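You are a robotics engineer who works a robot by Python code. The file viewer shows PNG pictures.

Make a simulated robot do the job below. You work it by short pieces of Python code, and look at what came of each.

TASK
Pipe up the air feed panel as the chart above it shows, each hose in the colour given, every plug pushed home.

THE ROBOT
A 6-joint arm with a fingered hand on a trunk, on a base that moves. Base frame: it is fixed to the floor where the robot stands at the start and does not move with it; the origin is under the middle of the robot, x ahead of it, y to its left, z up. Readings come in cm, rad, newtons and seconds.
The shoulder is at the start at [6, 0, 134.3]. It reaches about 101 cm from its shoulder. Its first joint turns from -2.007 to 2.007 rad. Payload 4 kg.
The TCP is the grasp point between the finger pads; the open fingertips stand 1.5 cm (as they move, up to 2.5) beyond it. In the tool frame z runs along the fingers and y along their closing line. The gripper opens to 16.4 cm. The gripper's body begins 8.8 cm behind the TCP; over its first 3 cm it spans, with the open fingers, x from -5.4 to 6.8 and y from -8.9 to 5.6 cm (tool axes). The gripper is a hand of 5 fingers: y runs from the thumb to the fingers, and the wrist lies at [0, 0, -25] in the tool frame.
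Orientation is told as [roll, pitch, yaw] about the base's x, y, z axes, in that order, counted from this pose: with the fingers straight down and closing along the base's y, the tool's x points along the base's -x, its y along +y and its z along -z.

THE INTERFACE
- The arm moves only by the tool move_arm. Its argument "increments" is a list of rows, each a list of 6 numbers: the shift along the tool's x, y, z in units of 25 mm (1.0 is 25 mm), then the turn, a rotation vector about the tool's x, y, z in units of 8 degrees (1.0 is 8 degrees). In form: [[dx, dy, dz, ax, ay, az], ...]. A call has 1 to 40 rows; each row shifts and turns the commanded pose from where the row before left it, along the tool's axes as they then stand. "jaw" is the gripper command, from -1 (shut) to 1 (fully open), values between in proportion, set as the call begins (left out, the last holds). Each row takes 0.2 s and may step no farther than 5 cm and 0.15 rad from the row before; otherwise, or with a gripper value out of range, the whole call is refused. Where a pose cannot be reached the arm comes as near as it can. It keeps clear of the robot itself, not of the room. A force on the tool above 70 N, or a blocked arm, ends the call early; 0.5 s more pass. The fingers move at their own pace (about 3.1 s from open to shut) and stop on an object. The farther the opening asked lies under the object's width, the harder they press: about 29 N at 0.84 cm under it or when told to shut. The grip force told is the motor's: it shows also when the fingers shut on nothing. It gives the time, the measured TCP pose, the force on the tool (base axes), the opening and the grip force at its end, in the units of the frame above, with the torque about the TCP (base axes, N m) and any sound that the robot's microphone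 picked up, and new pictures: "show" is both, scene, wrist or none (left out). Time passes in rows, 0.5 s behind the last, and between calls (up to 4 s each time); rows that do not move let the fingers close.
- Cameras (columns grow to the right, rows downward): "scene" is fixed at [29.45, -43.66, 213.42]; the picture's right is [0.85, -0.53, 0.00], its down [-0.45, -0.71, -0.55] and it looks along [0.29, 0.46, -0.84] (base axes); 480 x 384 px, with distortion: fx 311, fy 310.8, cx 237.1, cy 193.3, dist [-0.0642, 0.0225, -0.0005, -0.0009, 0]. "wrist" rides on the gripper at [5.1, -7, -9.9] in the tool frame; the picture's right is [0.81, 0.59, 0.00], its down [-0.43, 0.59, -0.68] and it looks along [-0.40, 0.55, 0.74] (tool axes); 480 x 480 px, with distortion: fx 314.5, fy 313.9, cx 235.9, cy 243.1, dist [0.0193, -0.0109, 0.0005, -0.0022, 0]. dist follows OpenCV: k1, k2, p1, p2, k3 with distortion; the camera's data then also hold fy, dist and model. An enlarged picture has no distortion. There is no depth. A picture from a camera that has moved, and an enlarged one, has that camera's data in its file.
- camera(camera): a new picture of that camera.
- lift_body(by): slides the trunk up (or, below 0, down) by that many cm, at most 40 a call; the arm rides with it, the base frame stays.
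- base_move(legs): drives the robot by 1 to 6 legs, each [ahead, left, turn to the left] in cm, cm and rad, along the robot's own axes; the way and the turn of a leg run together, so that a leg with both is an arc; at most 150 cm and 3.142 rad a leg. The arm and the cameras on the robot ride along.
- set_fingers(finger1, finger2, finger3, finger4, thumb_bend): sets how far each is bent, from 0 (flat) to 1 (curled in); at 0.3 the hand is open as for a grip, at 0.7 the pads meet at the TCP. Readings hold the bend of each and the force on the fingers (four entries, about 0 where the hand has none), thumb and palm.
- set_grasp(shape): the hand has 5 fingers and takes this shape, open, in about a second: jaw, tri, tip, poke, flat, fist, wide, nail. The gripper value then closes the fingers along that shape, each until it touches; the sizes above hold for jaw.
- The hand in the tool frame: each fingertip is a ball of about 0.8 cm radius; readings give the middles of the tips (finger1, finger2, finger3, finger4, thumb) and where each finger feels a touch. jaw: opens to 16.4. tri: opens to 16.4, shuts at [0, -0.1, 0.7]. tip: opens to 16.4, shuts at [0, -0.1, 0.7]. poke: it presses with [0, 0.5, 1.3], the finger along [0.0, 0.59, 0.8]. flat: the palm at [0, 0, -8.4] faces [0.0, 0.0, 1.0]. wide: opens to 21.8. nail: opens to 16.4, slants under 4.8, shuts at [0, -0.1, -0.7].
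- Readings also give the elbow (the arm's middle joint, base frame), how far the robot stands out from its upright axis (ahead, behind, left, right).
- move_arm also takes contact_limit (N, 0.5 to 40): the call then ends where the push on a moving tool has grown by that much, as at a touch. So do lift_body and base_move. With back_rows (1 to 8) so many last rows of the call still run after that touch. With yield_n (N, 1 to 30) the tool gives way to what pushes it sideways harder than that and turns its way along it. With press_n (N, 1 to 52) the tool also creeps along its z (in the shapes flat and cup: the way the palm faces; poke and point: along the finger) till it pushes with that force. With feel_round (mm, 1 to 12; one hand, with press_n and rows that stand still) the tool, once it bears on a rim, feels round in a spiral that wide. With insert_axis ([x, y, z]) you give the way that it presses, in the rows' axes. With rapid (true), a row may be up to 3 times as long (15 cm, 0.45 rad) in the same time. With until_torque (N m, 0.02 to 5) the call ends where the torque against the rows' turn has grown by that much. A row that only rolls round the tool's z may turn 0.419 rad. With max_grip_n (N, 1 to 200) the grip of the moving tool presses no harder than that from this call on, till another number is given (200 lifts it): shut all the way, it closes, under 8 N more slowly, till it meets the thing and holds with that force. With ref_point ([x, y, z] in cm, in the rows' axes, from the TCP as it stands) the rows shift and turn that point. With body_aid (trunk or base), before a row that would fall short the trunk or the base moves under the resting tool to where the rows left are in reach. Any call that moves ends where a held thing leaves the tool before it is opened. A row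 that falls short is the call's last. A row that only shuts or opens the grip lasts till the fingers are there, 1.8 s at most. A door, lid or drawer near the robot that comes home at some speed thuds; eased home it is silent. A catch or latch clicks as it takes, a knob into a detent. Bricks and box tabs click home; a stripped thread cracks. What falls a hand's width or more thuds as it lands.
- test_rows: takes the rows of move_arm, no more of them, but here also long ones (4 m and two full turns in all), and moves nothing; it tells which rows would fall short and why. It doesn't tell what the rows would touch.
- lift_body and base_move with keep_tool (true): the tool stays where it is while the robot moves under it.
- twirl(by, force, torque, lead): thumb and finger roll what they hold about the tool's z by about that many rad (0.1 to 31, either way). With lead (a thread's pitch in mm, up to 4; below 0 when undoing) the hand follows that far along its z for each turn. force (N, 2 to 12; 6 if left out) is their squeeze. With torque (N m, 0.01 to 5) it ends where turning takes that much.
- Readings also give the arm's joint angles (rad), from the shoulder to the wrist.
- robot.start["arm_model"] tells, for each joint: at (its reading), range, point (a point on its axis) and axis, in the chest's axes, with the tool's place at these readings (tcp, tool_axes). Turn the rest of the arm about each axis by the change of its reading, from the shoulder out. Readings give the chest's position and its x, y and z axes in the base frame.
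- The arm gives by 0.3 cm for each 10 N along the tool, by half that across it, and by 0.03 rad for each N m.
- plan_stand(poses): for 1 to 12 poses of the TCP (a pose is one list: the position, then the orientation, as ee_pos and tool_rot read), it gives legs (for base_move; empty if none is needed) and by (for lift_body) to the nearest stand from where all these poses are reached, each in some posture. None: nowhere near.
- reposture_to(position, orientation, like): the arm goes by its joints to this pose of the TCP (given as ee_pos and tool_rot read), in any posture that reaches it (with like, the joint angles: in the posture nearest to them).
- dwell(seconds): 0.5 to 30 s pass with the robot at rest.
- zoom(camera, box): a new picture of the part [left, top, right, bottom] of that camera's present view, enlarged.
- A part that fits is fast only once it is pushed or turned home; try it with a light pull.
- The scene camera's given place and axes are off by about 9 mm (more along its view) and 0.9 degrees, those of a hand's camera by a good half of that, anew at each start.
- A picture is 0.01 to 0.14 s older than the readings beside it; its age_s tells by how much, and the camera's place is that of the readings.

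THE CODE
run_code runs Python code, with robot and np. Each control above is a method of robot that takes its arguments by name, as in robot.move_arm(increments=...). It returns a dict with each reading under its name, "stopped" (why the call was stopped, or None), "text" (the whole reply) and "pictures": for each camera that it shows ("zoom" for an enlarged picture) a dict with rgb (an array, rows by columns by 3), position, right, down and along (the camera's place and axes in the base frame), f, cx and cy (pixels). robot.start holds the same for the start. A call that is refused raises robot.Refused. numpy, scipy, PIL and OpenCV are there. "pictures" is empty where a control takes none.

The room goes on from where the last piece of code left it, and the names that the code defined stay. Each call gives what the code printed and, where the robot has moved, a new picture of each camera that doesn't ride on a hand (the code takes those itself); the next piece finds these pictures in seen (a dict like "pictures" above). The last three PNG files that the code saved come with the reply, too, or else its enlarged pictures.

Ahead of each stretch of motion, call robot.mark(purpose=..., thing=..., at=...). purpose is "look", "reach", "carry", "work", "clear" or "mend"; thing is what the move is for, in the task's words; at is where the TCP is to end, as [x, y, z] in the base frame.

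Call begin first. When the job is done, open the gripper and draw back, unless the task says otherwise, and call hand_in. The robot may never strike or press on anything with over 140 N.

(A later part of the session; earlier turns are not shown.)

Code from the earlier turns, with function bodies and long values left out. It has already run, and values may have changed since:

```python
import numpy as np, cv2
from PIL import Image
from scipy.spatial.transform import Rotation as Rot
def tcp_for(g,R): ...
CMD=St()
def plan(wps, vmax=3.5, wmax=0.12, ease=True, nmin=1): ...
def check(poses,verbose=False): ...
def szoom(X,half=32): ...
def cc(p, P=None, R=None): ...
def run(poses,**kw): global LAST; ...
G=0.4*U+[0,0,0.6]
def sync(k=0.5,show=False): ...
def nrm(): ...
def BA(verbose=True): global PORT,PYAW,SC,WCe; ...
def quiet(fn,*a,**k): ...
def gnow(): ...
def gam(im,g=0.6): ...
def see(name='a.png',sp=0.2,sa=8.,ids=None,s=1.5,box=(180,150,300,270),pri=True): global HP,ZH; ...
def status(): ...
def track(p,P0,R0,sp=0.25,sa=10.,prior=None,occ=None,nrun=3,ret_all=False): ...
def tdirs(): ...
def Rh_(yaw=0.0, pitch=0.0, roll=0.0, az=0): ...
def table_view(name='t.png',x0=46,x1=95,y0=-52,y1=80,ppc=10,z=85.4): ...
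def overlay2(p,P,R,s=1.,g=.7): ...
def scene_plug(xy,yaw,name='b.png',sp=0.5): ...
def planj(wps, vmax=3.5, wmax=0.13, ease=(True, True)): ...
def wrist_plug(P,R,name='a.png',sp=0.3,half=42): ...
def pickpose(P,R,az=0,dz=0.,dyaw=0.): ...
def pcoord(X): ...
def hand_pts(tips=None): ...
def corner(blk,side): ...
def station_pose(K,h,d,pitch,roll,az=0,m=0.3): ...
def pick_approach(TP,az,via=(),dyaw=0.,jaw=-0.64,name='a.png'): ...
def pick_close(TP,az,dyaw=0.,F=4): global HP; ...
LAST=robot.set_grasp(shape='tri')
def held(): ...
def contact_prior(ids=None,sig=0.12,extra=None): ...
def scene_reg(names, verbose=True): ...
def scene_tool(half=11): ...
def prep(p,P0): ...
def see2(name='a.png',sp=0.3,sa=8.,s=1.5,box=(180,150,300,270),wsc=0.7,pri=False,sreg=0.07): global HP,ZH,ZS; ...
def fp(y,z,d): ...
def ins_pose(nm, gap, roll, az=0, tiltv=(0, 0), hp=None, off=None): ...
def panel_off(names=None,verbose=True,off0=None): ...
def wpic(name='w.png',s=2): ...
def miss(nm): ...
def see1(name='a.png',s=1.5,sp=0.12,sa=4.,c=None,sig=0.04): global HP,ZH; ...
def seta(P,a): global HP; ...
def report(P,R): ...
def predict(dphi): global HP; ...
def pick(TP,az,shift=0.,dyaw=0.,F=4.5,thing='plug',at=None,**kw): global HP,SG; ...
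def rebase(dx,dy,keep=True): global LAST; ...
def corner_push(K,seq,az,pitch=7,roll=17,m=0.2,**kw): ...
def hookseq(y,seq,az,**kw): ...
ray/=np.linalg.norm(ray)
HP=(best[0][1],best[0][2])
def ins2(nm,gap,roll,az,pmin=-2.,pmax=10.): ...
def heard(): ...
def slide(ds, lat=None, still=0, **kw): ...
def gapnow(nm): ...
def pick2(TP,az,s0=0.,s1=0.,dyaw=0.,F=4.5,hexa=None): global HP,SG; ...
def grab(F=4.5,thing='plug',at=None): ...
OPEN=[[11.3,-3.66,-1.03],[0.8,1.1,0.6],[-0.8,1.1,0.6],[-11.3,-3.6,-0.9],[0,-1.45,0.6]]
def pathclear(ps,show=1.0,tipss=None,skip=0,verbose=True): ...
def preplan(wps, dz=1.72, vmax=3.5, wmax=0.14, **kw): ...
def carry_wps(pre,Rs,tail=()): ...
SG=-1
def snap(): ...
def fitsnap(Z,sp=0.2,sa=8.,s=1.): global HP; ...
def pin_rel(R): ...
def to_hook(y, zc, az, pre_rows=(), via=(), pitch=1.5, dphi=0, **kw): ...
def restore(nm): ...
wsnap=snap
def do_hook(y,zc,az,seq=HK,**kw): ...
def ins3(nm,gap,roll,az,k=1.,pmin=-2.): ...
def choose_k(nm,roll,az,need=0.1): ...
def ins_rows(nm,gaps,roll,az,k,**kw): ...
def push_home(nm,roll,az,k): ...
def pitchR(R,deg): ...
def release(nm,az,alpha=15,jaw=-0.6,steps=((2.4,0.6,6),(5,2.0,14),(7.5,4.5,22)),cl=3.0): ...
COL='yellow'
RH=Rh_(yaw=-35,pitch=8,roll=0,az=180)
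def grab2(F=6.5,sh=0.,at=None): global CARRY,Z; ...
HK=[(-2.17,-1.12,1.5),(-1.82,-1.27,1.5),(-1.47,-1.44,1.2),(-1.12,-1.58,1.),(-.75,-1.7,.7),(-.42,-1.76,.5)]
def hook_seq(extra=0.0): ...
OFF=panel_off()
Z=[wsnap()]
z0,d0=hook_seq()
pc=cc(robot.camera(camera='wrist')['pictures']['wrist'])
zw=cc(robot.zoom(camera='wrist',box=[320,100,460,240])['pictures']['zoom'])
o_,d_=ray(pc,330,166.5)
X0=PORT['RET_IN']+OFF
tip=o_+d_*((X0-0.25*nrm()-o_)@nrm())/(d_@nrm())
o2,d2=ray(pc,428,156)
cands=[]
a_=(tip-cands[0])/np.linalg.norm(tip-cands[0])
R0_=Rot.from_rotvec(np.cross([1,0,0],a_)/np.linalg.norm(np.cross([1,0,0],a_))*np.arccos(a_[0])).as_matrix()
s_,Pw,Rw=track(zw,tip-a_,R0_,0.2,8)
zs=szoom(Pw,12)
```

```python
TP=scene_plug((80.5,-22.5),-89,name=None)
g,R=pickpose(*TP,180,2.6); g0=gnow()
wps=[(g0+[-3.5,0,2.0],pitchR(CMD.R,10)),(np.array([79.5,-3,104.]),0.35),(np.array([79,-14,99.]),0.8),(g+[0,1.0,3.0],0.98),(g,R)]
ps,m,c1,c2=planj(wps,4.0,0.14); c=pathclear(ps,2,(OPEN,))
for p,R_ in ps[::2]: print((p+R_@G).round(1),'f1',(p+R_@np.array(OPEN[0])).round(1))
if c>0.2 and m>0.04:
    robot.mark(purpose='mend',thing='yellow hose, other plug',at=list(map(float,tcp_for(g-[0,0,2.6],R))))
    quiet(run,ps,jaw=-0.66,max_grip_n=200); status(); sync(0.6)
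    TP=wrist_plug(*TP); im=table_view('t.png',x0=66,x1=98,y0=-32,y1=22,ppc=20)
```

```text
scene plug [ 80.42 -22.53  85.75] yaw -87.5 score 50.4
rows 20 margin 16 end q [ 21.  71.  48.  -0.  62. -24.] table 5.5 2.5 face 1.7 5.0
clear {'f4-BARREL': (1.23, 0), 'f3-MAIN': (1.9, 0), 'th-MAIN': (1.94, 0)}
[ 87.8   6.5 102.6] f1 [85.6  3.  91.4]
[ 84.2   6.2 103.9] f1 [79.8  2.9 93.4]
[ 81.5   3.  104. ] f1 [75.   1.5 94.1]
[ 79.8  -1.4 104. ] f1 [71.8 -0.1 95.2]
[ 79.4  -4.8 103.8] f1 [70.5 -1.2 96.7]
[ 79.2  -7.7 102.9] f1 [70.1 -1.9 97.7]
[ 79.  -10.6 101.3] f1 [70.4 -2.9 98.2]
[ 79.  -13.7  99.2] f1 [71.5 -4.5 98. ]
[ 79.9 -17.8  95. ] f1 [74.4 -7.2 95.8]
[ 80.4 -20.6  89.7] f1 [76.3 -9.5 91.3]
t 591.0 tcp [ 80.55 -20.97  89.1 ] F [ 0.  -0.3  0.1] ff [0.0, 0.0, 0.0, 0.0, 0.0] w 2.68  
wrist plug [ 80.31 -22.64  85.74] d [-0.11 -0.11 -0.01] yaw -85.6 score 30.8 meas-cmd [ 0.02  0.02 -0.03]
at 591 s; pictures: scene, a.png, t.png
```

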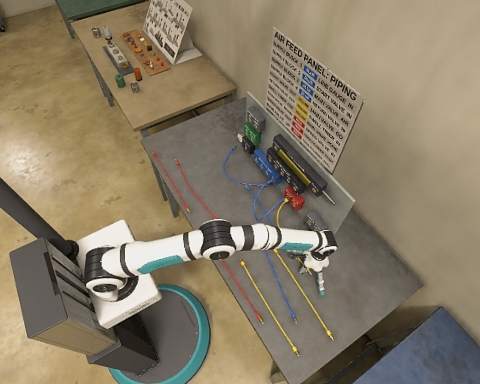

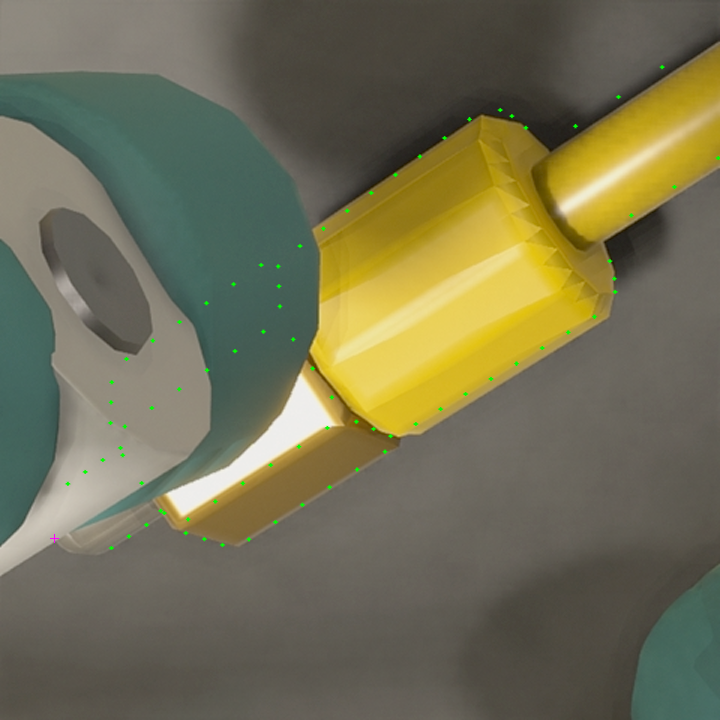

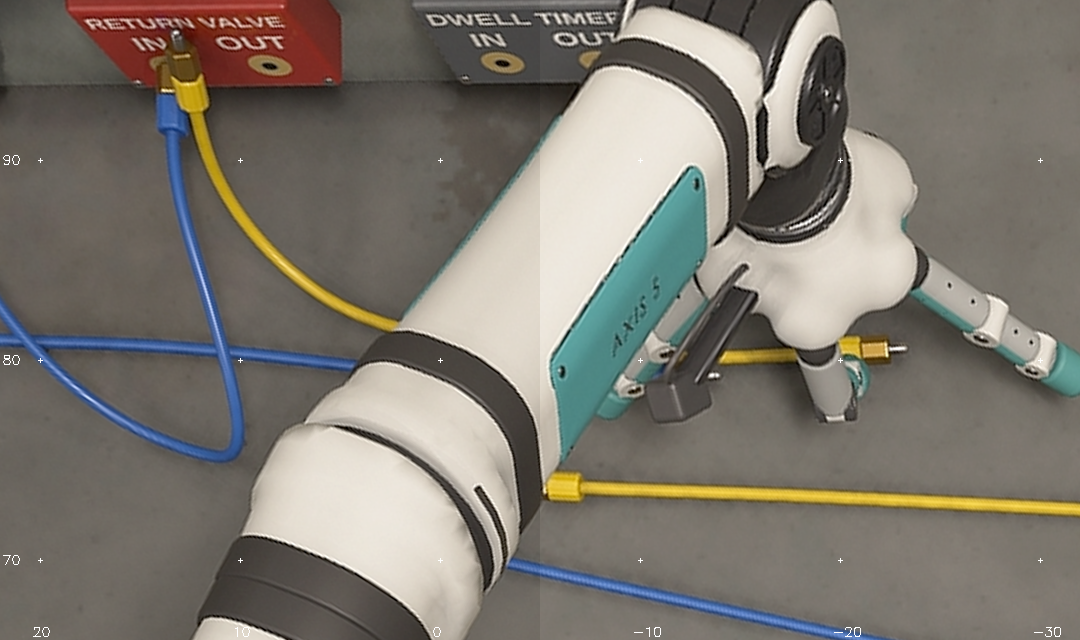

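```python
pick2(TP,180)
K=corner('DWELL','L')+OFF; pre,Rs=station_pose(K,0.8,-2.6,7,17,180,m=0.2)
wps=carry_wps(pre,Rs,[(np.array([79.8,-20.5,101.]),0.75),(np.array([80.3,-27,116.]),0.95),(np.array([82.5,-34,129.]),RH),(np.array([83,-20,115.]),0.5),(np.array([84.5,-5,101.5]),0.95)])
CARRY,m,_,_=planj(wps,4.3,0.14); c=pathclear(CARRY,1.5,skip=3)
if c>0.5 and m>0.04 and grab2():
    sync(0.5); OFF=panel_off(); K=corner('DWELL','L')+OFF+[0,-0.03,-0.03]
    robot.mark(purpose='work',thing='yellow hose plug',at=[90.6,-3,99.4])
    corner_push(K,[(.75,-1.7),(.7,-1.1),(.66,-.75),(.7,-.5),(.76,-.3),(.82,-.1)],180,pitch=7.7)
    predict(28); im=see2(None,s=1); Image.fromarray(np.hstack([gam(Z[-1]['rgb'],.6),im])).save('a.png')
im=table_view('t.png')
```

```text
touch at 85.78 [0.0, 0.0, 0.1, 0.0, 2.2, 0.1] [-1.0, 0.8, 3.2]     f2 [1.31 1.79 0.68]>None | f3 [-1.27  1.84  0.66]>None | th [-0.01 -2.2   0.71]>[ 0.01 -0.07  0.85]
rows 35 margin 17 end q [   9.   55.  103.  -11.  -61. -103.] table 1.1 4.5 face 4.6 1.0
clear {}
t 593.8 tcp [ 80.39 -21.08  86.4 ] F [-0.3 -0.1  2.1] ff [0.0, 3.5, 2.9, 0.1, 6.5] w 1.44  
    f2 [0.81 1.14 0.63]>[ 0.04 -0.53  0.08] | f3 [-0.78  1.16  0.58]>[-0.06 -0.53  0.01] | th [ 0.07 -1.35  0.55]>[-0.06  0.55  0.15]
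t 601.9 tcp [87.6  -3.18 99.91] F [ 0.1 -0.3  0.1] ff [0.0, 3.6, 2.8, 0.0, 6.3] w 1.3  
    f2 [0.78 1.14 0.57]>[ 0.03 -0.62  0.2 ] | f3 [-0.78  1.13  0.61]>[-0.01 -0.63  0.14] | th [ 0.02 -1.41  0.63]>[0.01 0.6  0.06]
RET_OUT [-0.25 -0.32  0.14] 88% | DW_IN [-0.05 -0.1   0.13] 100% => off [-0.09 -0.12  0.13] sd [0.08 0.06 0.04]
t 603.6 tcp [89.98 -3.02 99.51] F [-0.6 -0.3  1.2] ff [0.0, 2.8, 1.3, 0.0, 4.5] w 1.25  
    f2 [0.9  0.85 0.58]>[-0.01 -0.42 -0.13] | f3 [-0.92  0.92  0.5 ]>[ 0.19 -0.61  0.31] | th [-0.1  -1.24  0.52]>[0.21 0.47 0.11]
scores [49.7, 46.6] sreg [-0.04 -0.02] P [-0.96  0.07  1.86] a [-0.693  0.16   0.703] phi 45.4 e 0.28 hexahead 1.60 | f2(n0.43 d1.20 F2.8) f3(n-0.92 d1.36 F1.3) th(n-0.32 d1.10 F4.5)
at 604 s; pictures: scene, a.png, t.png
```

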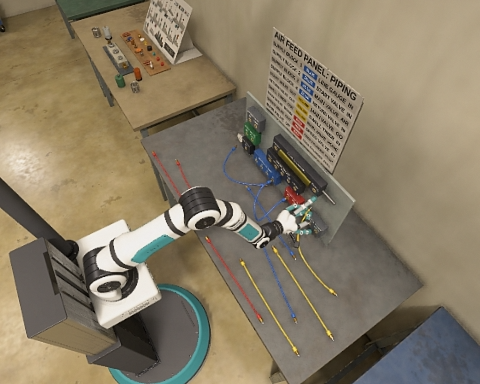

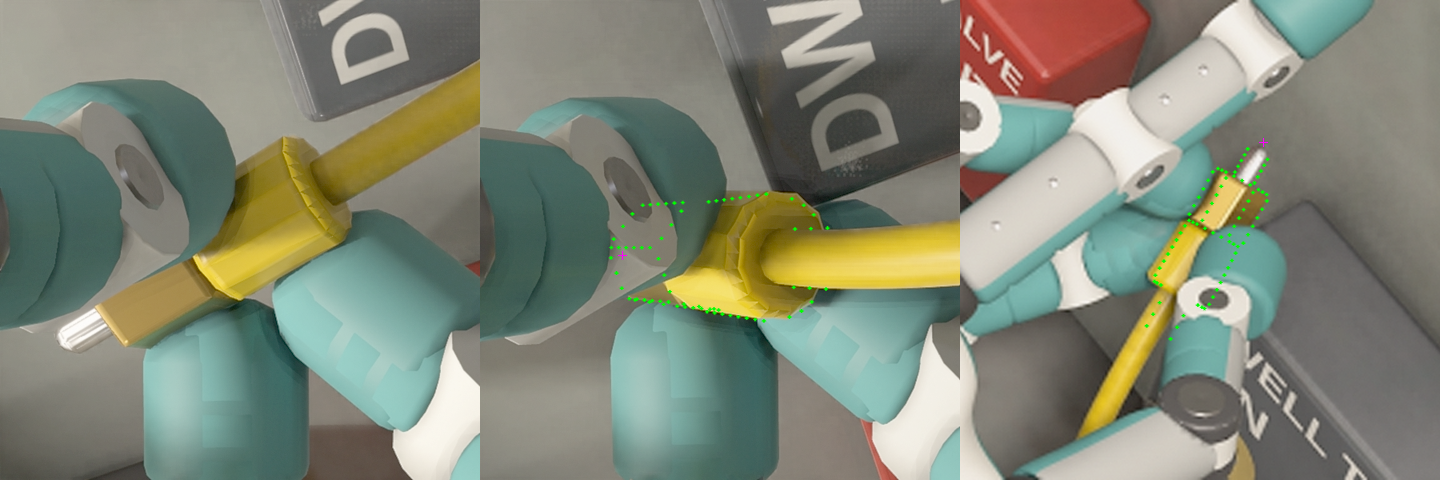

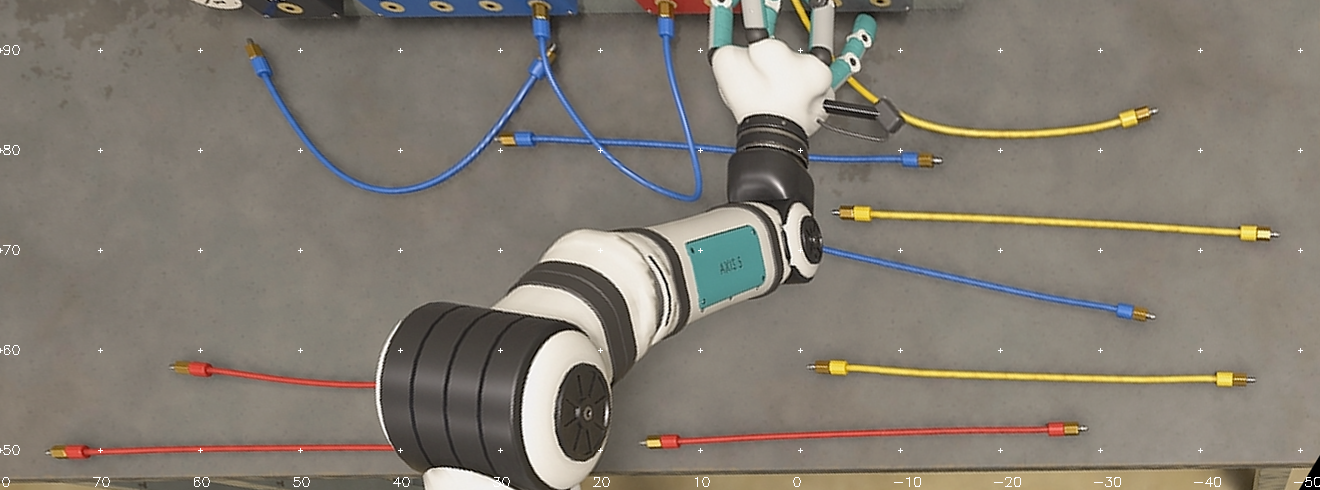

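```python
corner_push(K,[(.72,0.0),(.64,0.12)],180,pitch=7.7)
c_=HP[0]; n_=np.cross(HP[1][:,0],[0,1.,0])*SG; HP=(c_-0.25*n_,HP[1]); im=see2('a.png',s=1.3)
```

```text
t 604.7 tcp [90.17 -3.07 99.31] F [-1.3 -0.3  3. ] ff [0.1, 3.2, 2.5, 0.0, 5.2] w 1.16  
    f2 [0.69 0.98 0.61]>[-0.17 -0.47 -0.04] | f3 [-0.79  0.9   0.53]>[ 0.38 -0.36  0.12] | th [ 0.08 -1.13  0.57]>[0.07 0.36 0.05]
scores [50.0, 49.6] sreg [-0.09 -0.03] P [-0.93 -0.04  2.06] a [-0.578  0.091  0.811] phi 54.5 e 0.10 hexahead 1.76 | f2(n0.48 d1.30 F3.2) f3(n-0.78 d1.31 F2.5) th(n-0.04 d0.92 F5.2)
at 605 s; pictures: scene, a.png
```

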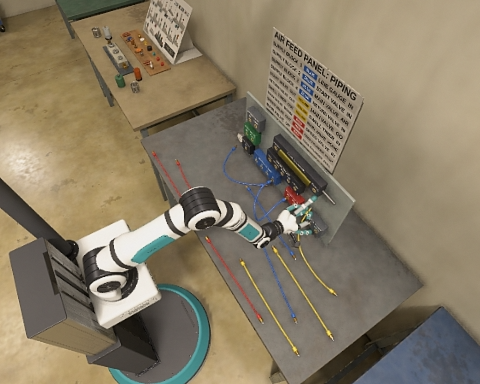

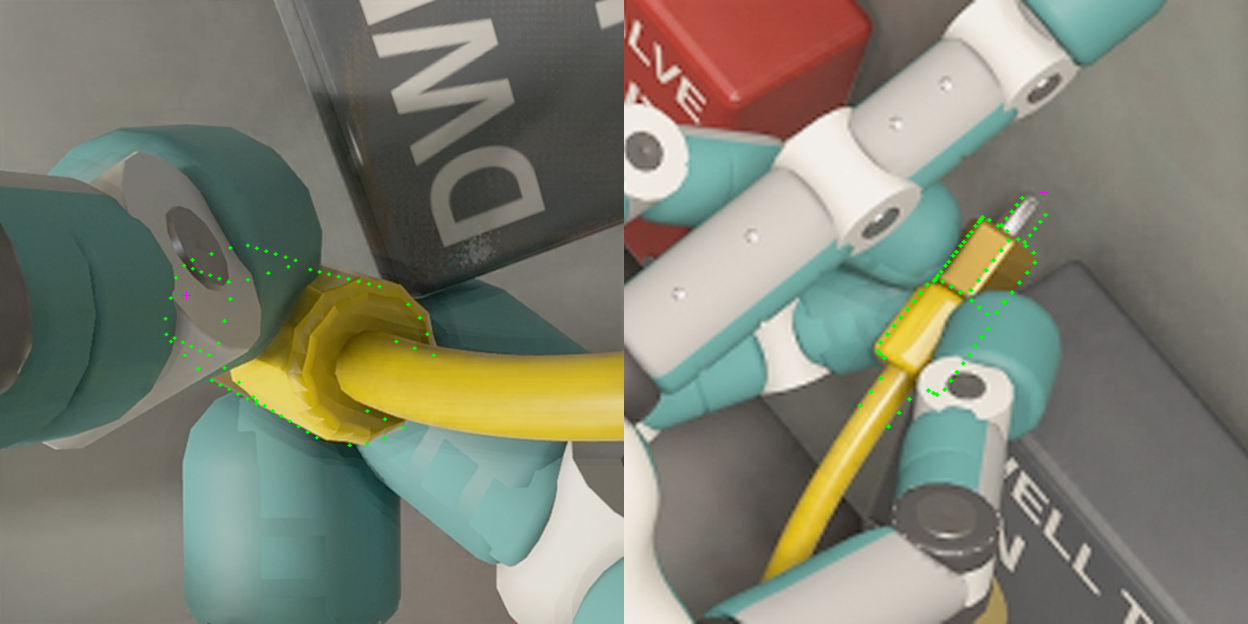

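```python
def hook_geo():
    P,a=HP[0],HP[1][:,0]; c=np.array([0,-0.15,0.52]); hx=(P-c)@a; cc_=P-hx*a; ph=np.arctan2(a[2],SG*a[0])
    return hx,SG*cc_[0],cc_[2]-G[2],ph
def hook_plan(zc,end=91.):
    hx,cu,cf,ph=hook_geo(); Lp=hx+0.75; fwd_=lambda f:cf+Lp*np.sin(f); up_=lambda f,s:cu*(1-s)+Lp*np.cos(f)+0.25
    dh=-(-0.1+hx+0.3); d0=-max(1.0,fwd_(ph)-0.6); seq=[(zc-up_(ph,0)-0.3,d0,1.5)]
    n=max(3,int(np.ceil((end-np.degrees(ph))/10)))
    for s in np.linspace(0,1,n+1):
        f=ph+s*(np.radians(end)-ph); d=max(min(dh,d0),d0-(fwd_(f)-fwd_(ph))); lim=-(cf+hx*np.sin(f)-0.68*np.cos(f)+0.25)
        if f>np.radians(62): d=min(d,lim)
        seq.append((zc-up_(f,s)-0.15*s,d,1.5-s))
    print('hexahead %.2f phi %.0f pin centre in by %.2f'%(hx,np.degrees(ph),fwd_(ph)+d0),np.array(seq)[:,:2].round(2).tolist()); return seq
def to_hook(y,zc,az,pre_rows=(),via=(),dphi=0,**kw):
    if dphi: predict(dphi)
    z0,d0,_=quiet(hook_plan,zc)[0]; z0-=0.1; R3=Rh_(pitch=1.5,az=az); p0,R0=CMD.p.copy(),CMD.R.copy(); back=-max(1.7,pin_rel(R3)[1]+0.3)
    if pre_rows: CMD.p,CMD.R=pre_rows[-1]
    try:
        g0=gnow(); wps=[(g0-1.5*nrm()+[0,0,0.25],CMD.R.copy())]+[(fp(v[0],z0 if v[1] is None else v[1],min(v[2],back)),R3) for v in via]+[(fp(y,z0,back+0.2),R3),(fp(y,z0,d0-0.08),R3)]
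        ps=list(pre_rows)+plan(wps,2.2,0.11,True)
    finally: CMD.p,CMD.R=p0,R0
    c=pathclear(ps,0.5,(None,),skip=len(pre_rows)+1)
    if c<0.0 or quiet(check,ps)<0.02: raise RuntimeError('clearance')
    quiet(run,ps,**kw); status(); tdirs()
g_,R_=station_pose(K,0.6,0.3,9,17,180,0.2)
to_hook(6.8,102.12,180,pre_rows=[(tcp_for(g_,R_),R_)],via=[(3.5,None,-2.1)],jaw=-0.95,max_grip_n=8)
OFF=panel_off(); im=see('a.png',sp=0.15,sa=6); seq=hook_plan(102.12); print(pcoord(gnow()-OFF))
```

```text
clear {}
t 607.0 tcp [ 88.31   6.85 100.24] F [-0.5  0.3  0.1] ff [0.0, 3.1, 2.6, 0.0, 4.2] w 0.88  
    f2 [0.68 1.11 0.75]>[-0.22 -0.45 -0.18] | f3 [-0.66  0.99  0.55]>[ 0.29 -0.44  0.3 ] | th [ 0.08 -1.13  0.57]>[-0.03  0.39 -0.03]
DOWN [-0.17 -0.32  0.02] 96% | AIR [-0.16 -0.29  0.01] 100% | HOME [-0.01 -0.14  0.09] 46% | RET_OUT [-0.02 -0.16  0.07] 100% => off [-0.07 -0.18  0.07] sd [0.05 0.04 0.03]
scores [25.1, 25.1, 23.1] P [-0.73  0.39  1.98] a [-0.562  0.253  0.787] phi 54.5 e 0.17 hexahead 1.62 | f2(n0.43 d1.23 F3.1) f3(n-0.78 d1.17 F2.6) th(n-0.16 d1.08 F4.2)
hexahead 1.70 phi 54 pin centre in by 0.60 [[100.37, -1.42], [100.67, -1.42], [100.91, -1.62], [101.18, -1.76], [101.47, -1.86], [101.76, -1.98]]
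[[ -1.554   6.836 100.155]]
at 607 s; pictures: scene, a.png
```

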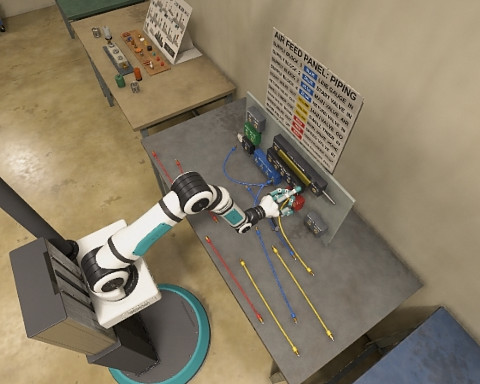

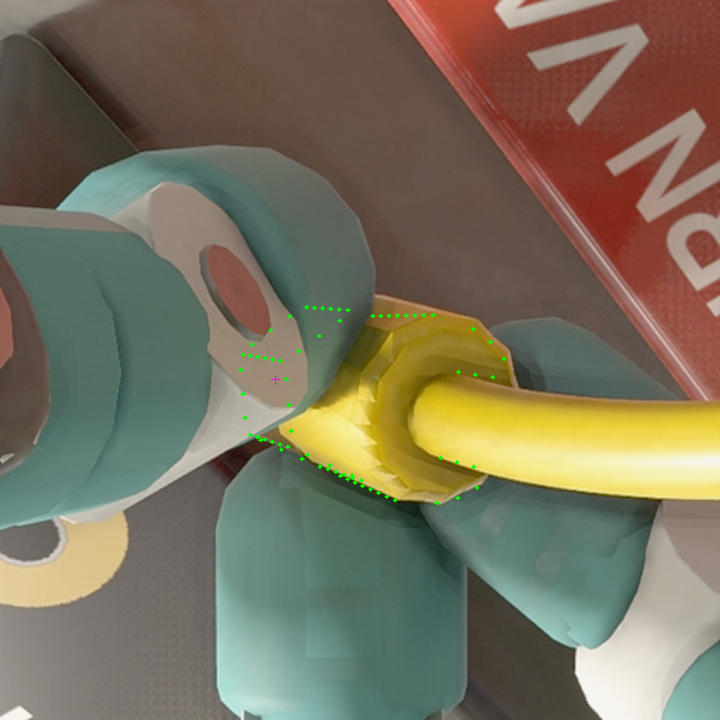

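```python
hookseq(6.8,[(100.45,-1.35,1.5),(100.75,-1.4,1.5),(101.05,-1.58,1.2)],180,jaw=-1,max_grip_n=10)
seta((-0.45,0.1,2.1),(-0.33,0.12,0.94)); im=see1('a.png',c=np.array([0.05,-0.15,0.55]),sig=0.12,sa=7); report(*HP)
```

```text
t 608.1 tcp [ 88.28   6.8  101.13] F [-0.9  0.2 -1.3] ff [0.1, 4.5, 2.7, 0.0, 5.3] w 0.89  
    f2 [0.78 1.03 0.58]>[-0.17 -0.47  0.  ] | f3 [-0.57  0.89  0.43]>[ 0.37 -0.35  0.32] | th [-0.03 -1.    0.63]>[ 0.13  0.35 -0.13]
scores [24.9, 24.9, 24.2] P [-0.34  0.23  1.68] a [-0.455  0.291  0.842]
P [-0.34  0.23  1.68] a [-0.455  0.291  0.842] phi 61.6 e 0.20 hexahead 1.18 | f2(n0.46 d1.29 F4.5) f3(n-0.80 d1.22 F2.7) th(n-0.23 d0.89 F5.3)
at 608 s; pictures: scene, a.png
```

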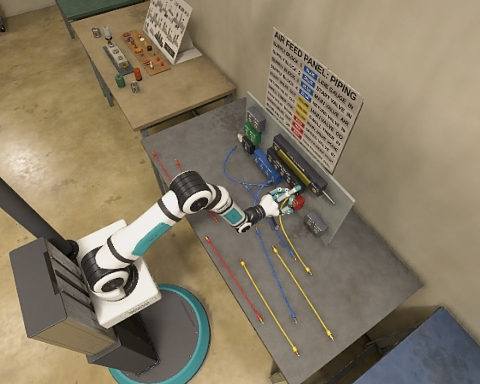

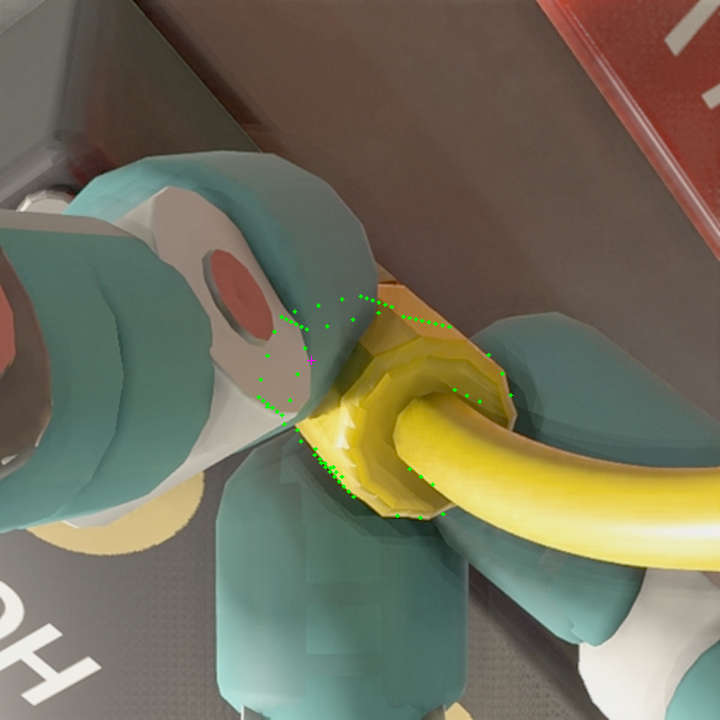

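```python
ps=[(tcp_for(fp(y,z,d),Rh_(pitch=p,az=180)),Rh_(pitch=p,az=180)) for y,z,d,p in ((7.0,101.3,-1.72,1.),(7.2,101.53,-1.83,.7),(7.35,101.72,-1.92,.5))]
quiet(run,ps); status(); tdirs()
seta((0.1,0.0,2.1),(-0.08,0.08,1)); im=see1('a.png',c=np.array([0.15,-0.15,0.55]),sig=0.12,sa=6); report(*HP)
```

```text
t 613.6 tcp [ 87.94   7.34 101.8 ] F [ 0.1  0.8 -1.1] ff [0.0, 5.4, 1.4, 0.0, 4.8] w 0.94  
    f2 [0.89 1.11 0.74]>[-0.27 -0.54 -0.1 ] | f3 [-0.62  0.6   0.38]>[ 0.58 -0.25  0.15] | th [-0.03 -1.    0.63]>[ 0.19  0.42 -0.06]
scores [33.3, 33.3, 33.3] P [0.24 0.74 1.77] a [-0.237  0.432  0.87 ]
P [0.24 0.74 1.77] a [-0.237  0.432  0.87 ] phi 74.7 e 0.49 hexahead 1.33 | f2(n0.35 d0.91 F5.4) f3(n-1.20 d1.25 F1.4) th(n-0.56 d1.26 F4.8)
at 614 s; pictures: scene, a.png
```

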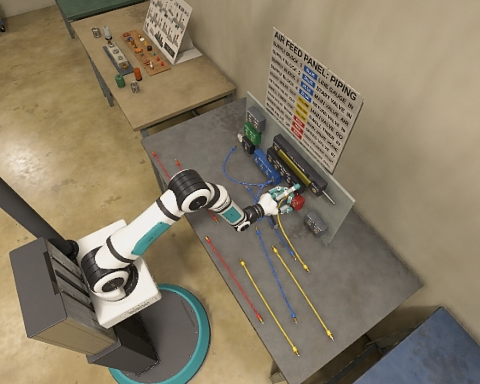

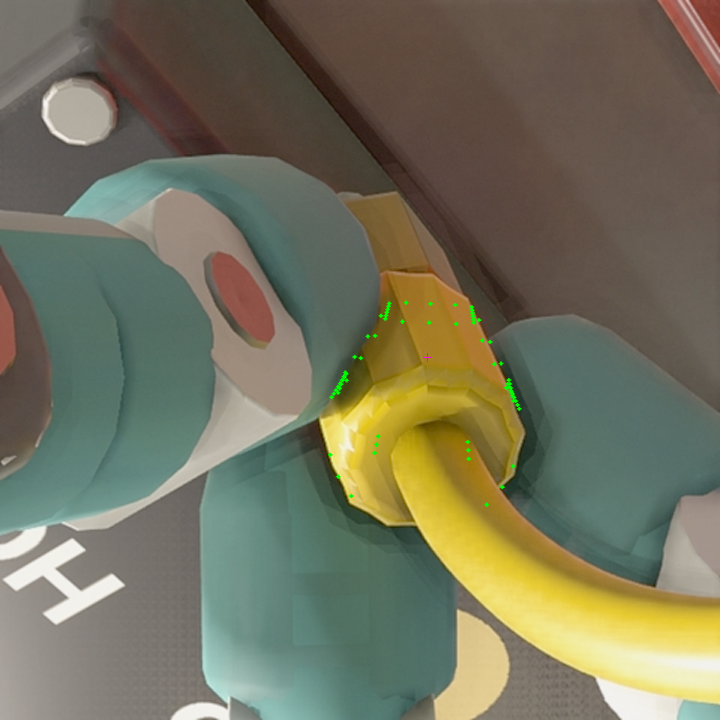

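```python
Z=[wsnap()]; K=corner('DWELL','L')+OFF+[0,-0.03,-0.03]
sp_=lambda h,d,p=7.5:station_pose(K,h,d,p,17,180,0.2)
ps=plan([(fp(5.5,101.1,-2.1),Rh_(pitch=1.5,az=180)),sp_(1.7,-1.5),sp_(1.65,-0.3),sp_(1.45,0.25)],2.2,0.11,True)+[(tcp_for(*sp_(h,0.3)),sp_(h,0.3)[1]) for h in (1.15,0.9,0.72)]
quiet(run,ps,max_grip_n=7); status(); tdirs(); Z.append(wsnap())
Image.fromarray(np.hstack([gam(z_['rgb'],.6) for z_ in Z])).save('a.png')
Image.fromarray(gam(cv2.resize(szoom(gnow(),10)['rgb'],None,fx=1.5,fy=1.5),.8)).save('b.png')
```

```text
t 620.3 tcp [90.37 -3.1  99.31] F [ 2.1 -0.2  5.2] ff [0.3, 4.8, 2.1, 0.1, 6.6] w 0.82  
    f2 [0.67 1.25 0.66]>[-0.21 -0.54  0.03] | f3 [-0.72  0.55  0.45]>[0.58 0.   0.05] | th [-0.03 -1.    0.63]>[0.1  0.49 0.07]
at 620 s; pictures: scene, a.png, b.png
```

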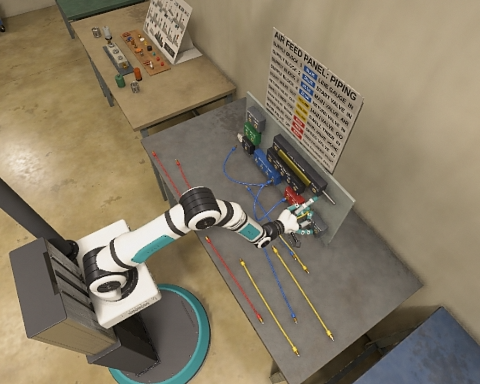

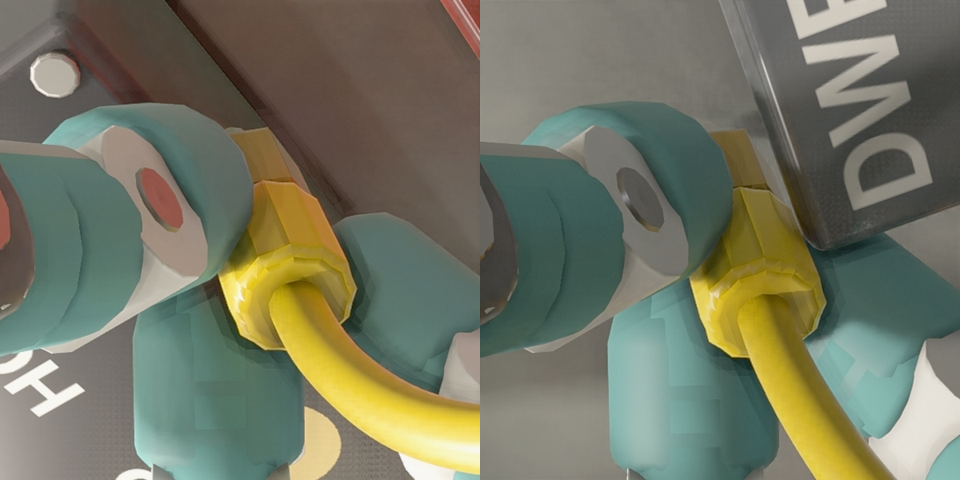

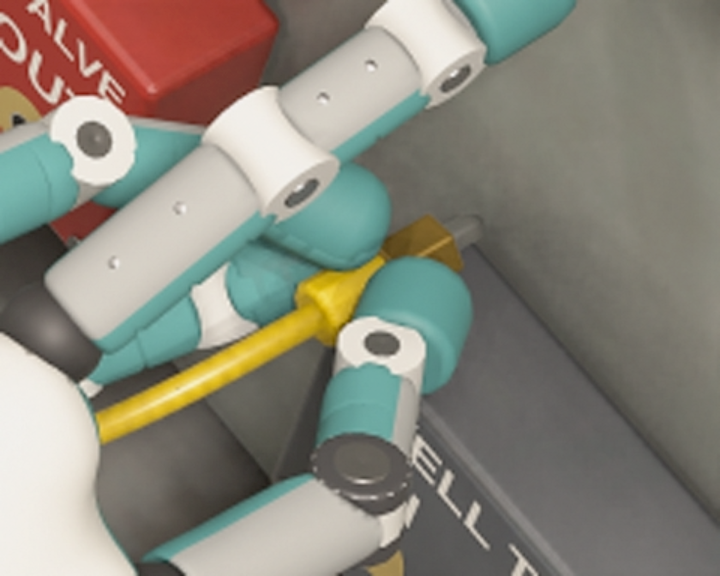

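```python
quiet(run,[(tcp_for(*sp_(h,0.25)),sp_(h,0.25)[1]) for h in (0.62,0.5,0.45)],max_grip_n=4); status(); tdirs(); Z=[wsnap()]
Image.fromarray(np.hstack([gam(z_['rgb'],.6) for z_ in Z])).save('a.png')
```

```text
t 621.4 tcp [90.29 -3.18 99.06] F [2.2 1.2 7.3] ff [0.0, 3.3, 2.7, 0.0, 5.6] w 0.86  
    f2 [0.6  1.27 0.71]>[-0.2  -0.61 -0.04] | f3 [-0.8   0.77  0.53]>[ 0.57 -0.27  0.06] | th [-0.13 -1.08  0.53]>[0.33 0.51 0.19]
at 621 s; pictures: scene, a.png
```

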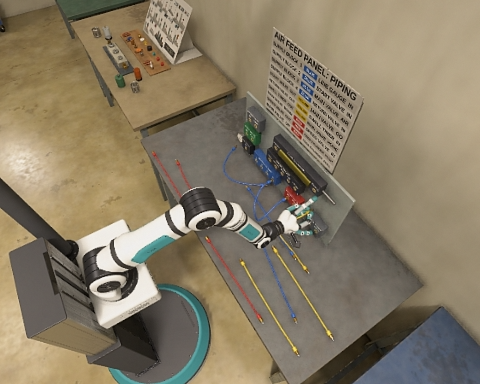

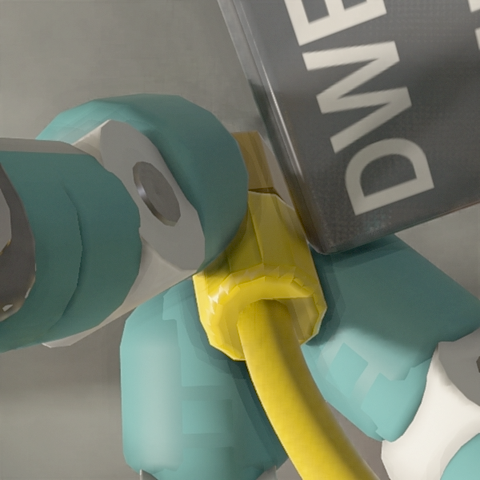

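```python
quiet(run,[(tcp_for(*sp_(h,0.25)),sp_(h,0.25)[1]) for h in (0.55,0.6,0.65)],max_grip_n=16); status(); tdirs()
robot.mark(purpose='carry',thing='yellow hose plug to RETURN VALVE OUT',at=list(map(float,PORT['RET_OUT']-3.5*nrm())))
ps=plan([sp_(1.3,0.0),sp_(1.3,-2.0),(fp(-0.5,98.5,-4.3),Rh_(pitch=5,roll=-35,az=180))],2.0,0.11,True); quiet(run,ps); status(); tdirs()
seta((-0.05,0.1,2.45),(-0.12,0.03,0.99)); im=see2('a.png',sp=0.2,sa=6,box=(180,140,300,260))
```

```text
t 622.2 tcp [90.31 -3.12 99.25] F [ 0.2 -0.2  5.9] ff [0.1, 10.1, 6.8, 0.0, 15.0] w 0.86  
    f2 [0.47 1.18 0.68]>[-0.1  -0.47 -0.07] | f3 [-0.79  0.46  0.48]>[ 0.54 -0.09  0.05] | th [-0.08 -0.98  0.63]>[ 0.17  0.43 -0.1 ]
t 624.1 tcp [85.64 -0.57 98.51] F [0.1 1.4 0. ] ff [0.0, 8.3, 4.6, 0.1, 9.4] w 0.83  
    f2 [0.66 1.16 0.74]>[-0.18 -0.45 -0.07] | f3 [-0.66  0.61  0.44]>[ 0.52 -0.29  0.13] | th [-0.08 -0.98  0.63]>[ 0.24  0.4  -0.05]
scores [50.9, 50.8] sreg [-0.02 -0.02] P [ 0.12 -0.07  2.55] a [-0.153 -0.06   0.986] phi 81.2 e 0.45 hexahead 1.89 | f2(n0.26 d1.15 F8.3) f3(n-1.09 d1.23 F4.6) th(n-0.49 d1.13 F9.4)
at 624 s; pictures: scene, a.png
```

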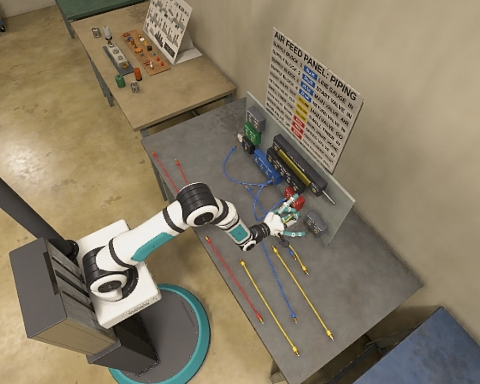

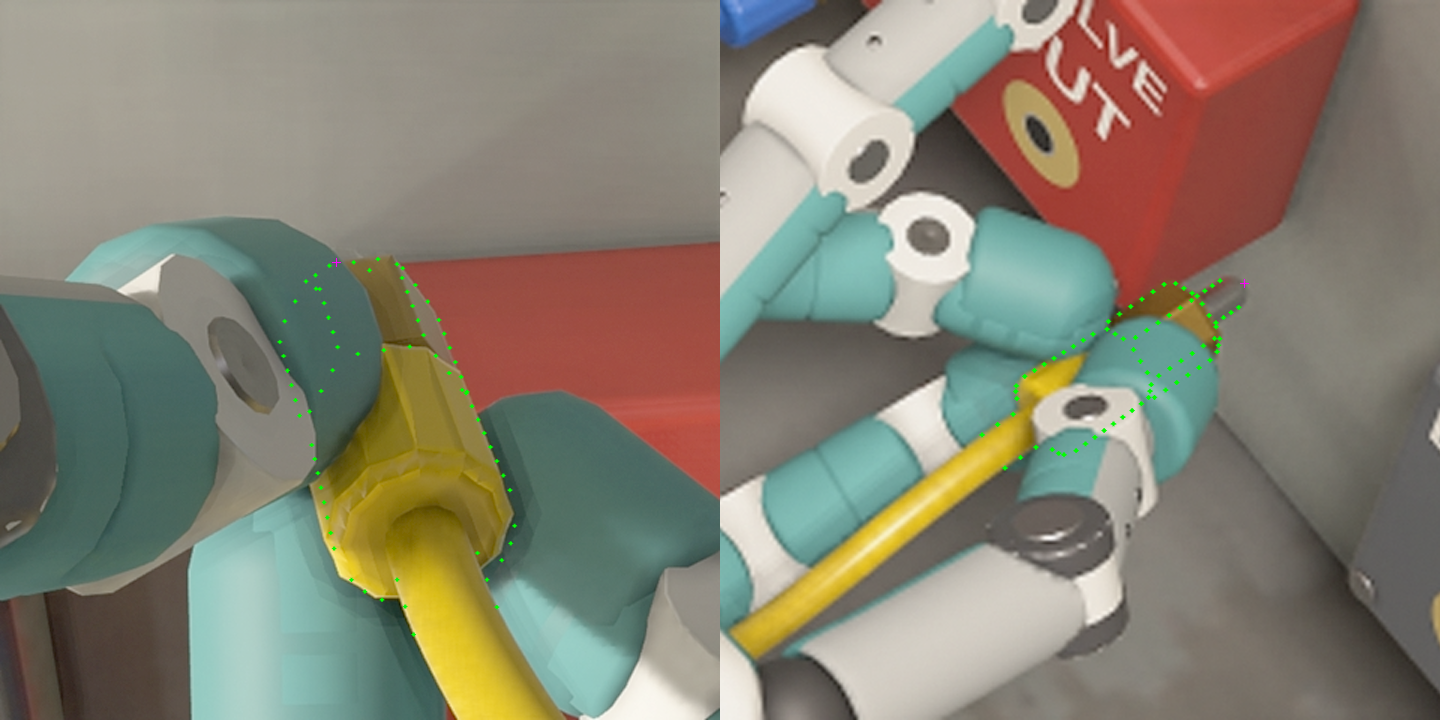

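```python
NM,ROLL='RET_OUT',-62
KK=choose_k(NM,ROLL,180)
g,R=ins3(NM,0.6,ROLL,180,KK)
ps=plan([(g-0.7*nrm()+[0,-1.2,1.0],R),(g,R)],2.2,0.12,True)
if quiet(check,ps)>0.02 and pathclear(ps,1.,(None,))>0.1:
    quiet(run,ps); status(); tdirs(); sync(0.5)
    OFF=panel_off(); im=see2('a.png',sp=0.12,sa=4,box=(180,140,300,260)); miss(NM)
```

```text
k 0.4 {'f3-plug RET_IN': 0.15}
clear {'f3-plug RET_IN': (0.62, 6)}
t 626.0 tcp [86.38  5.17 93.66] F [-1.2 -0.4  0.3] ff [0.1, 8.3, 4.6, 0.0, 9.5] w 0.83  
    f2 [0.66 1.16 0.74]>[-0.21 -0.44 -0.02] | f3 [-0.66  0.61  0.44]>[ 0.57 -0.19  0.13] | th [-0.08 -0.98  0.63]>[ 0.3   0.52 -0.08]
HOME [ 0.03 -0.09  0.05] 75% | RET_OUT [ 0.09 -0.1   0.07] 62% => off [ 0.03 -0.11  0.07] sd [0.12 0.09 0.06]
scores [42.9, 42.4] sreg [ 0.03 -0.01] P [ 0.16 -0.15  2.48] a [-0.146 -0.056  0.988] phi 81.6 e 0.47 hexahead 1.82 | f2(n0.24 d1.23 F8.3) f3(n-1.10 d1.28 F4.6) th(n-0.50 d1.06 F9.5)
pin end: gap 0.78 left -0.17 up 0.14 | tilt left 3.4 up 3.9
at 626 s; pictures: scene, a.png
```

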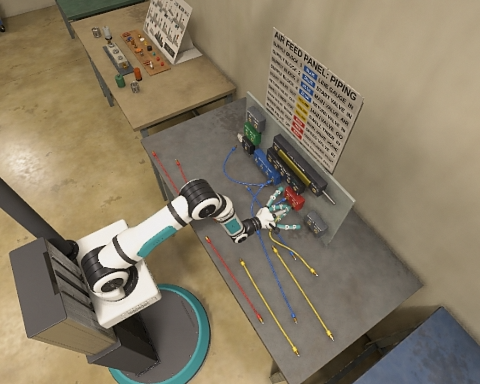

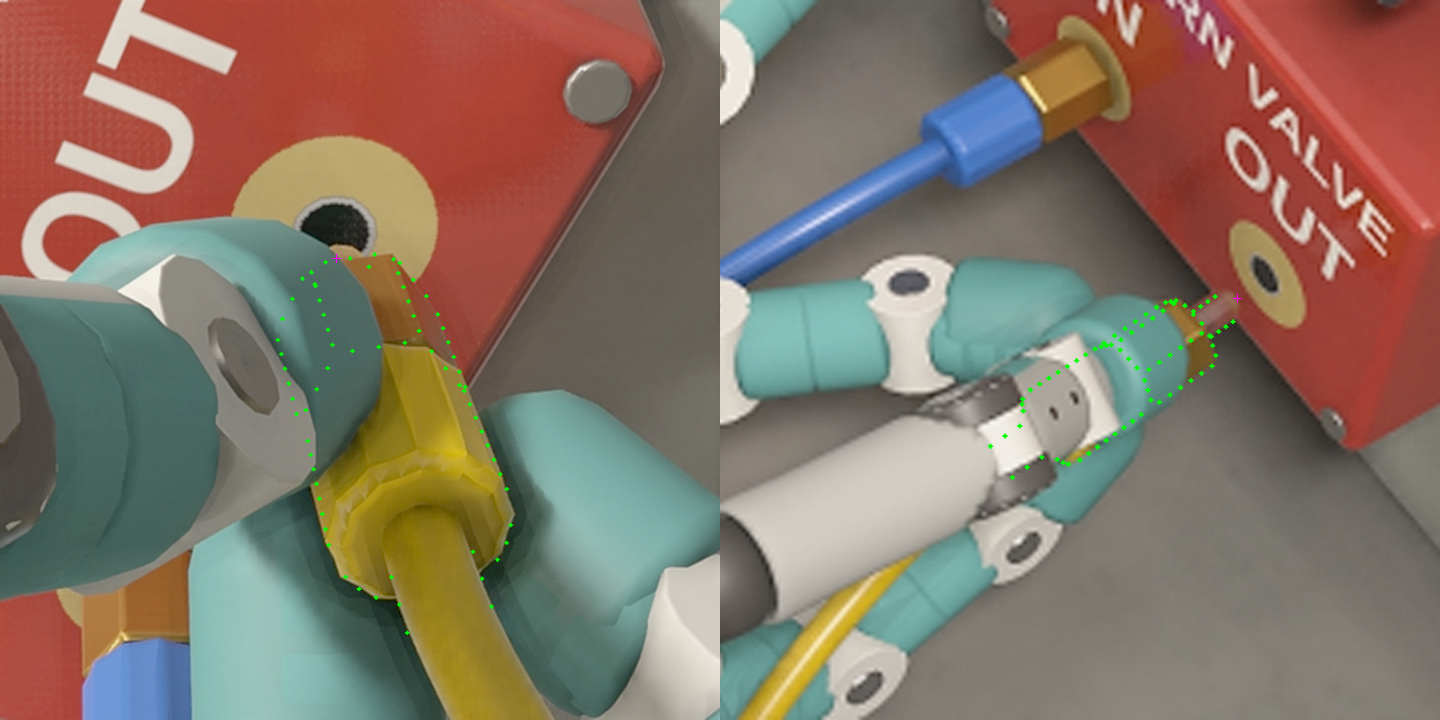

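```python
def push_home(nm,roll,az,k,g1=None,g2=200,first=(0.1,-0.2,-0.55)):
    robot.mark(purpose='work',thing='%s hose plug into %s'%(COL,LABEL.get(nm,nm)),at=list(map(float,PORT[nm]-1.8*nrm())))
    ins_rows(nm,first,roll,az,k,**({'max_grip_n':g1} if g1 else {}))
    if -LAST['wrist_force'][0]>10.5: print('blocked at the mouth'); return False
    ins_rows(nm,(-0.8,-1.1,-1.4,-1.7),roll,az,k,max_grip_n=g2); ok=bool(heard()); d=-1.7
    while not ok and -LAST['wrist_force'][0]<19 and d>-2.3:
        d-=0.2; ins_rows(nm,(d,),roll,az,k); ok=bool(heard())
    if not ok: print('no snap'); return False
    F0=-LAST['wrist_force'][0]; back=F0/19.+0.13
    slide([-back/2,-back])
    for i in range(2):
        if LAST['wrist_force'][0]<2: slide([-0.12])
    return LAST['wrist_force'][0]>1.5 and not heard()
LABEL={'RET_OUT':'RETURN VALVE OUT','DW_IN':'DWELL TIMER IN','DW_OUT':'DWELL TIMER OUT','S1':'SUPPLY BLOCK 1','S2':'SUPPLY BLOCK 2','S3':'SUPPLY BLOCK 3','GAUGE':'LINE GAUGE IN','START_IN':'START VALVE IN','START_OUT':'START VALVE OUT','GO':'MAIN VALVE GO','DOWN':'MAIN VALVE DOWN','AIR':'MAIN VALVE AIR','UP':'MAIN VALVE UP','HOME':'MAIN VALVE HOME','SPEED_IN':'SPEED VALVE IN','SPEED_OUT':'SPEED VALVE OUT','PUSH':'CYLINDER PUSH','PULL':'CYLINDER PULL'}
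OFF=OFF+[0,0,0.04]
ok=push_home(NM,ROLL,180,KK,g2=26,first=(0.35,0.1,-0.2,-0.55)); print(ok); tdirs()
Image.fromarray(gam(cv2.resize(szoom(gnow()+[-4,0,-3],24)['rgb'],None,fx=2,fy=2),.8)).save('b.png'); wpic()
```

```text
t 627.2 tcp [87.69  5.4  93.74] F [-6.4 -1.2 -0.3] ff [0.0, 11.2, 6.6, 0.0, 13.7] w 0.76  
t 628.2 tcp [88.83  5.47 93.8 ] F [-21.6  -1.2   2.2] ff [0.0, 19.5, 13.1, 0.0, 30.3] w 0.88  
no snap
False
    f2 [0.72 1.3  0.73]>[-0.26 -0.43 -0.07] | f3 [-0.61  0.47  0.42]>[ 0.52 -0.23  0.07] | th [-0.02 -0.75  0.53]>[ 0.11  0.42 -0.04]
at 628 s; pictures: scene, b.png, w.png
```

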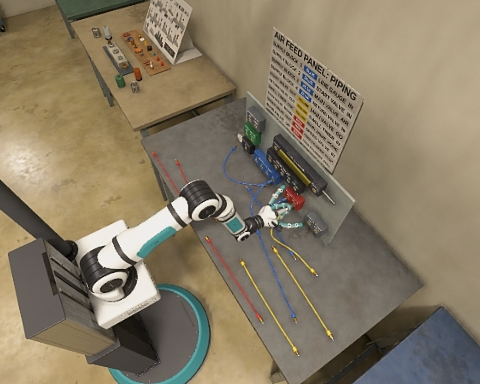

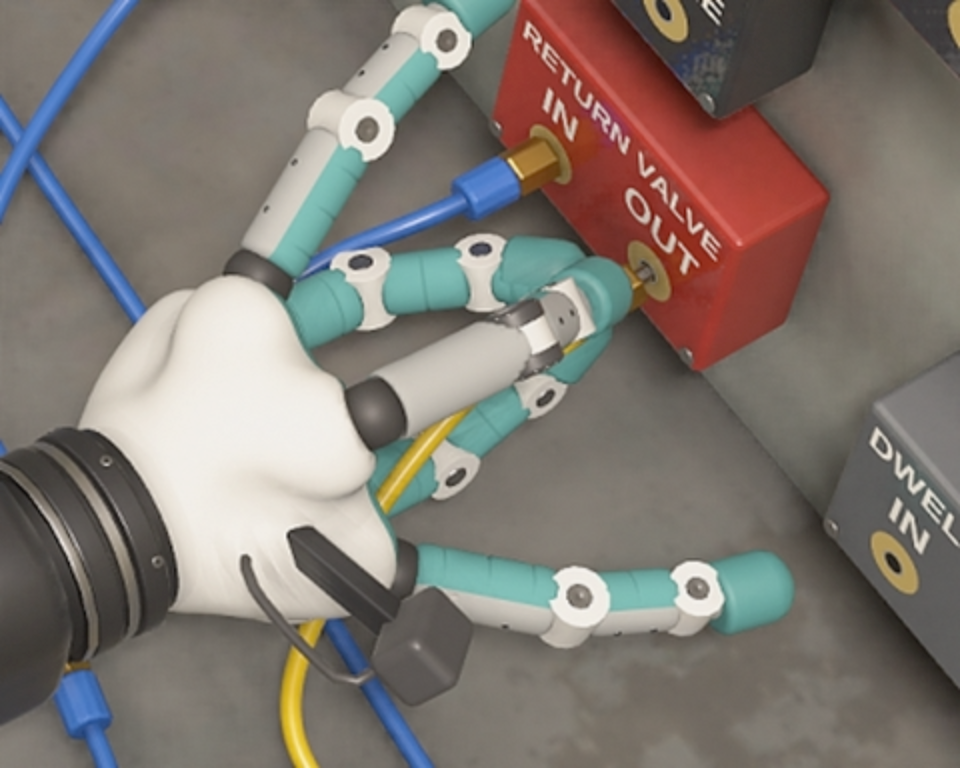

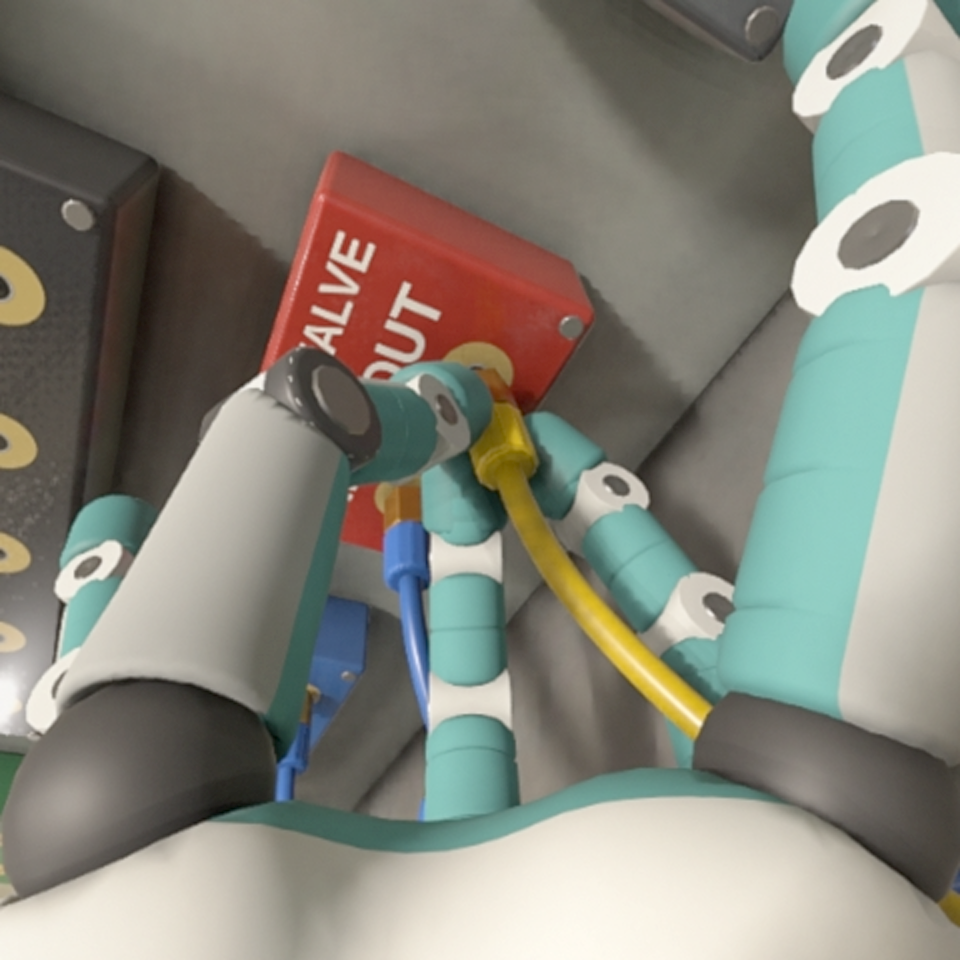

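```python
im=see2('a.png',sp=0.15,sa=5,box=(180,140,300,260)); miss(NM); print(LAST['torque'])
Image.fromarray(gam(cv2.resize(szoom(PORT[NM],6)['rgb'],None,fx=2,fy=2,interpolation=cv2.INTER_CUBIC),.7)).save('b.png')
```

```text
scores [39.3, 39.2] sreg [ 0.01 -0.05] P [0.25 0.21 2.04] a [-0.17   0.097  0.981] phi 80.2 e 0.49 hexahead 1.43 | f2(n0.24 d1.24 F19.5) f3(n-1.13 d1.20 F13.1) th(n-0.53 d0.97 F30.3)
pin end: gap -1.22 left 0.34 up -0.30 | tilt left 8.9 up -3.0
[-0.02, 0.05, 0.06]
at 628 s; pictures: a.png, b.png
```

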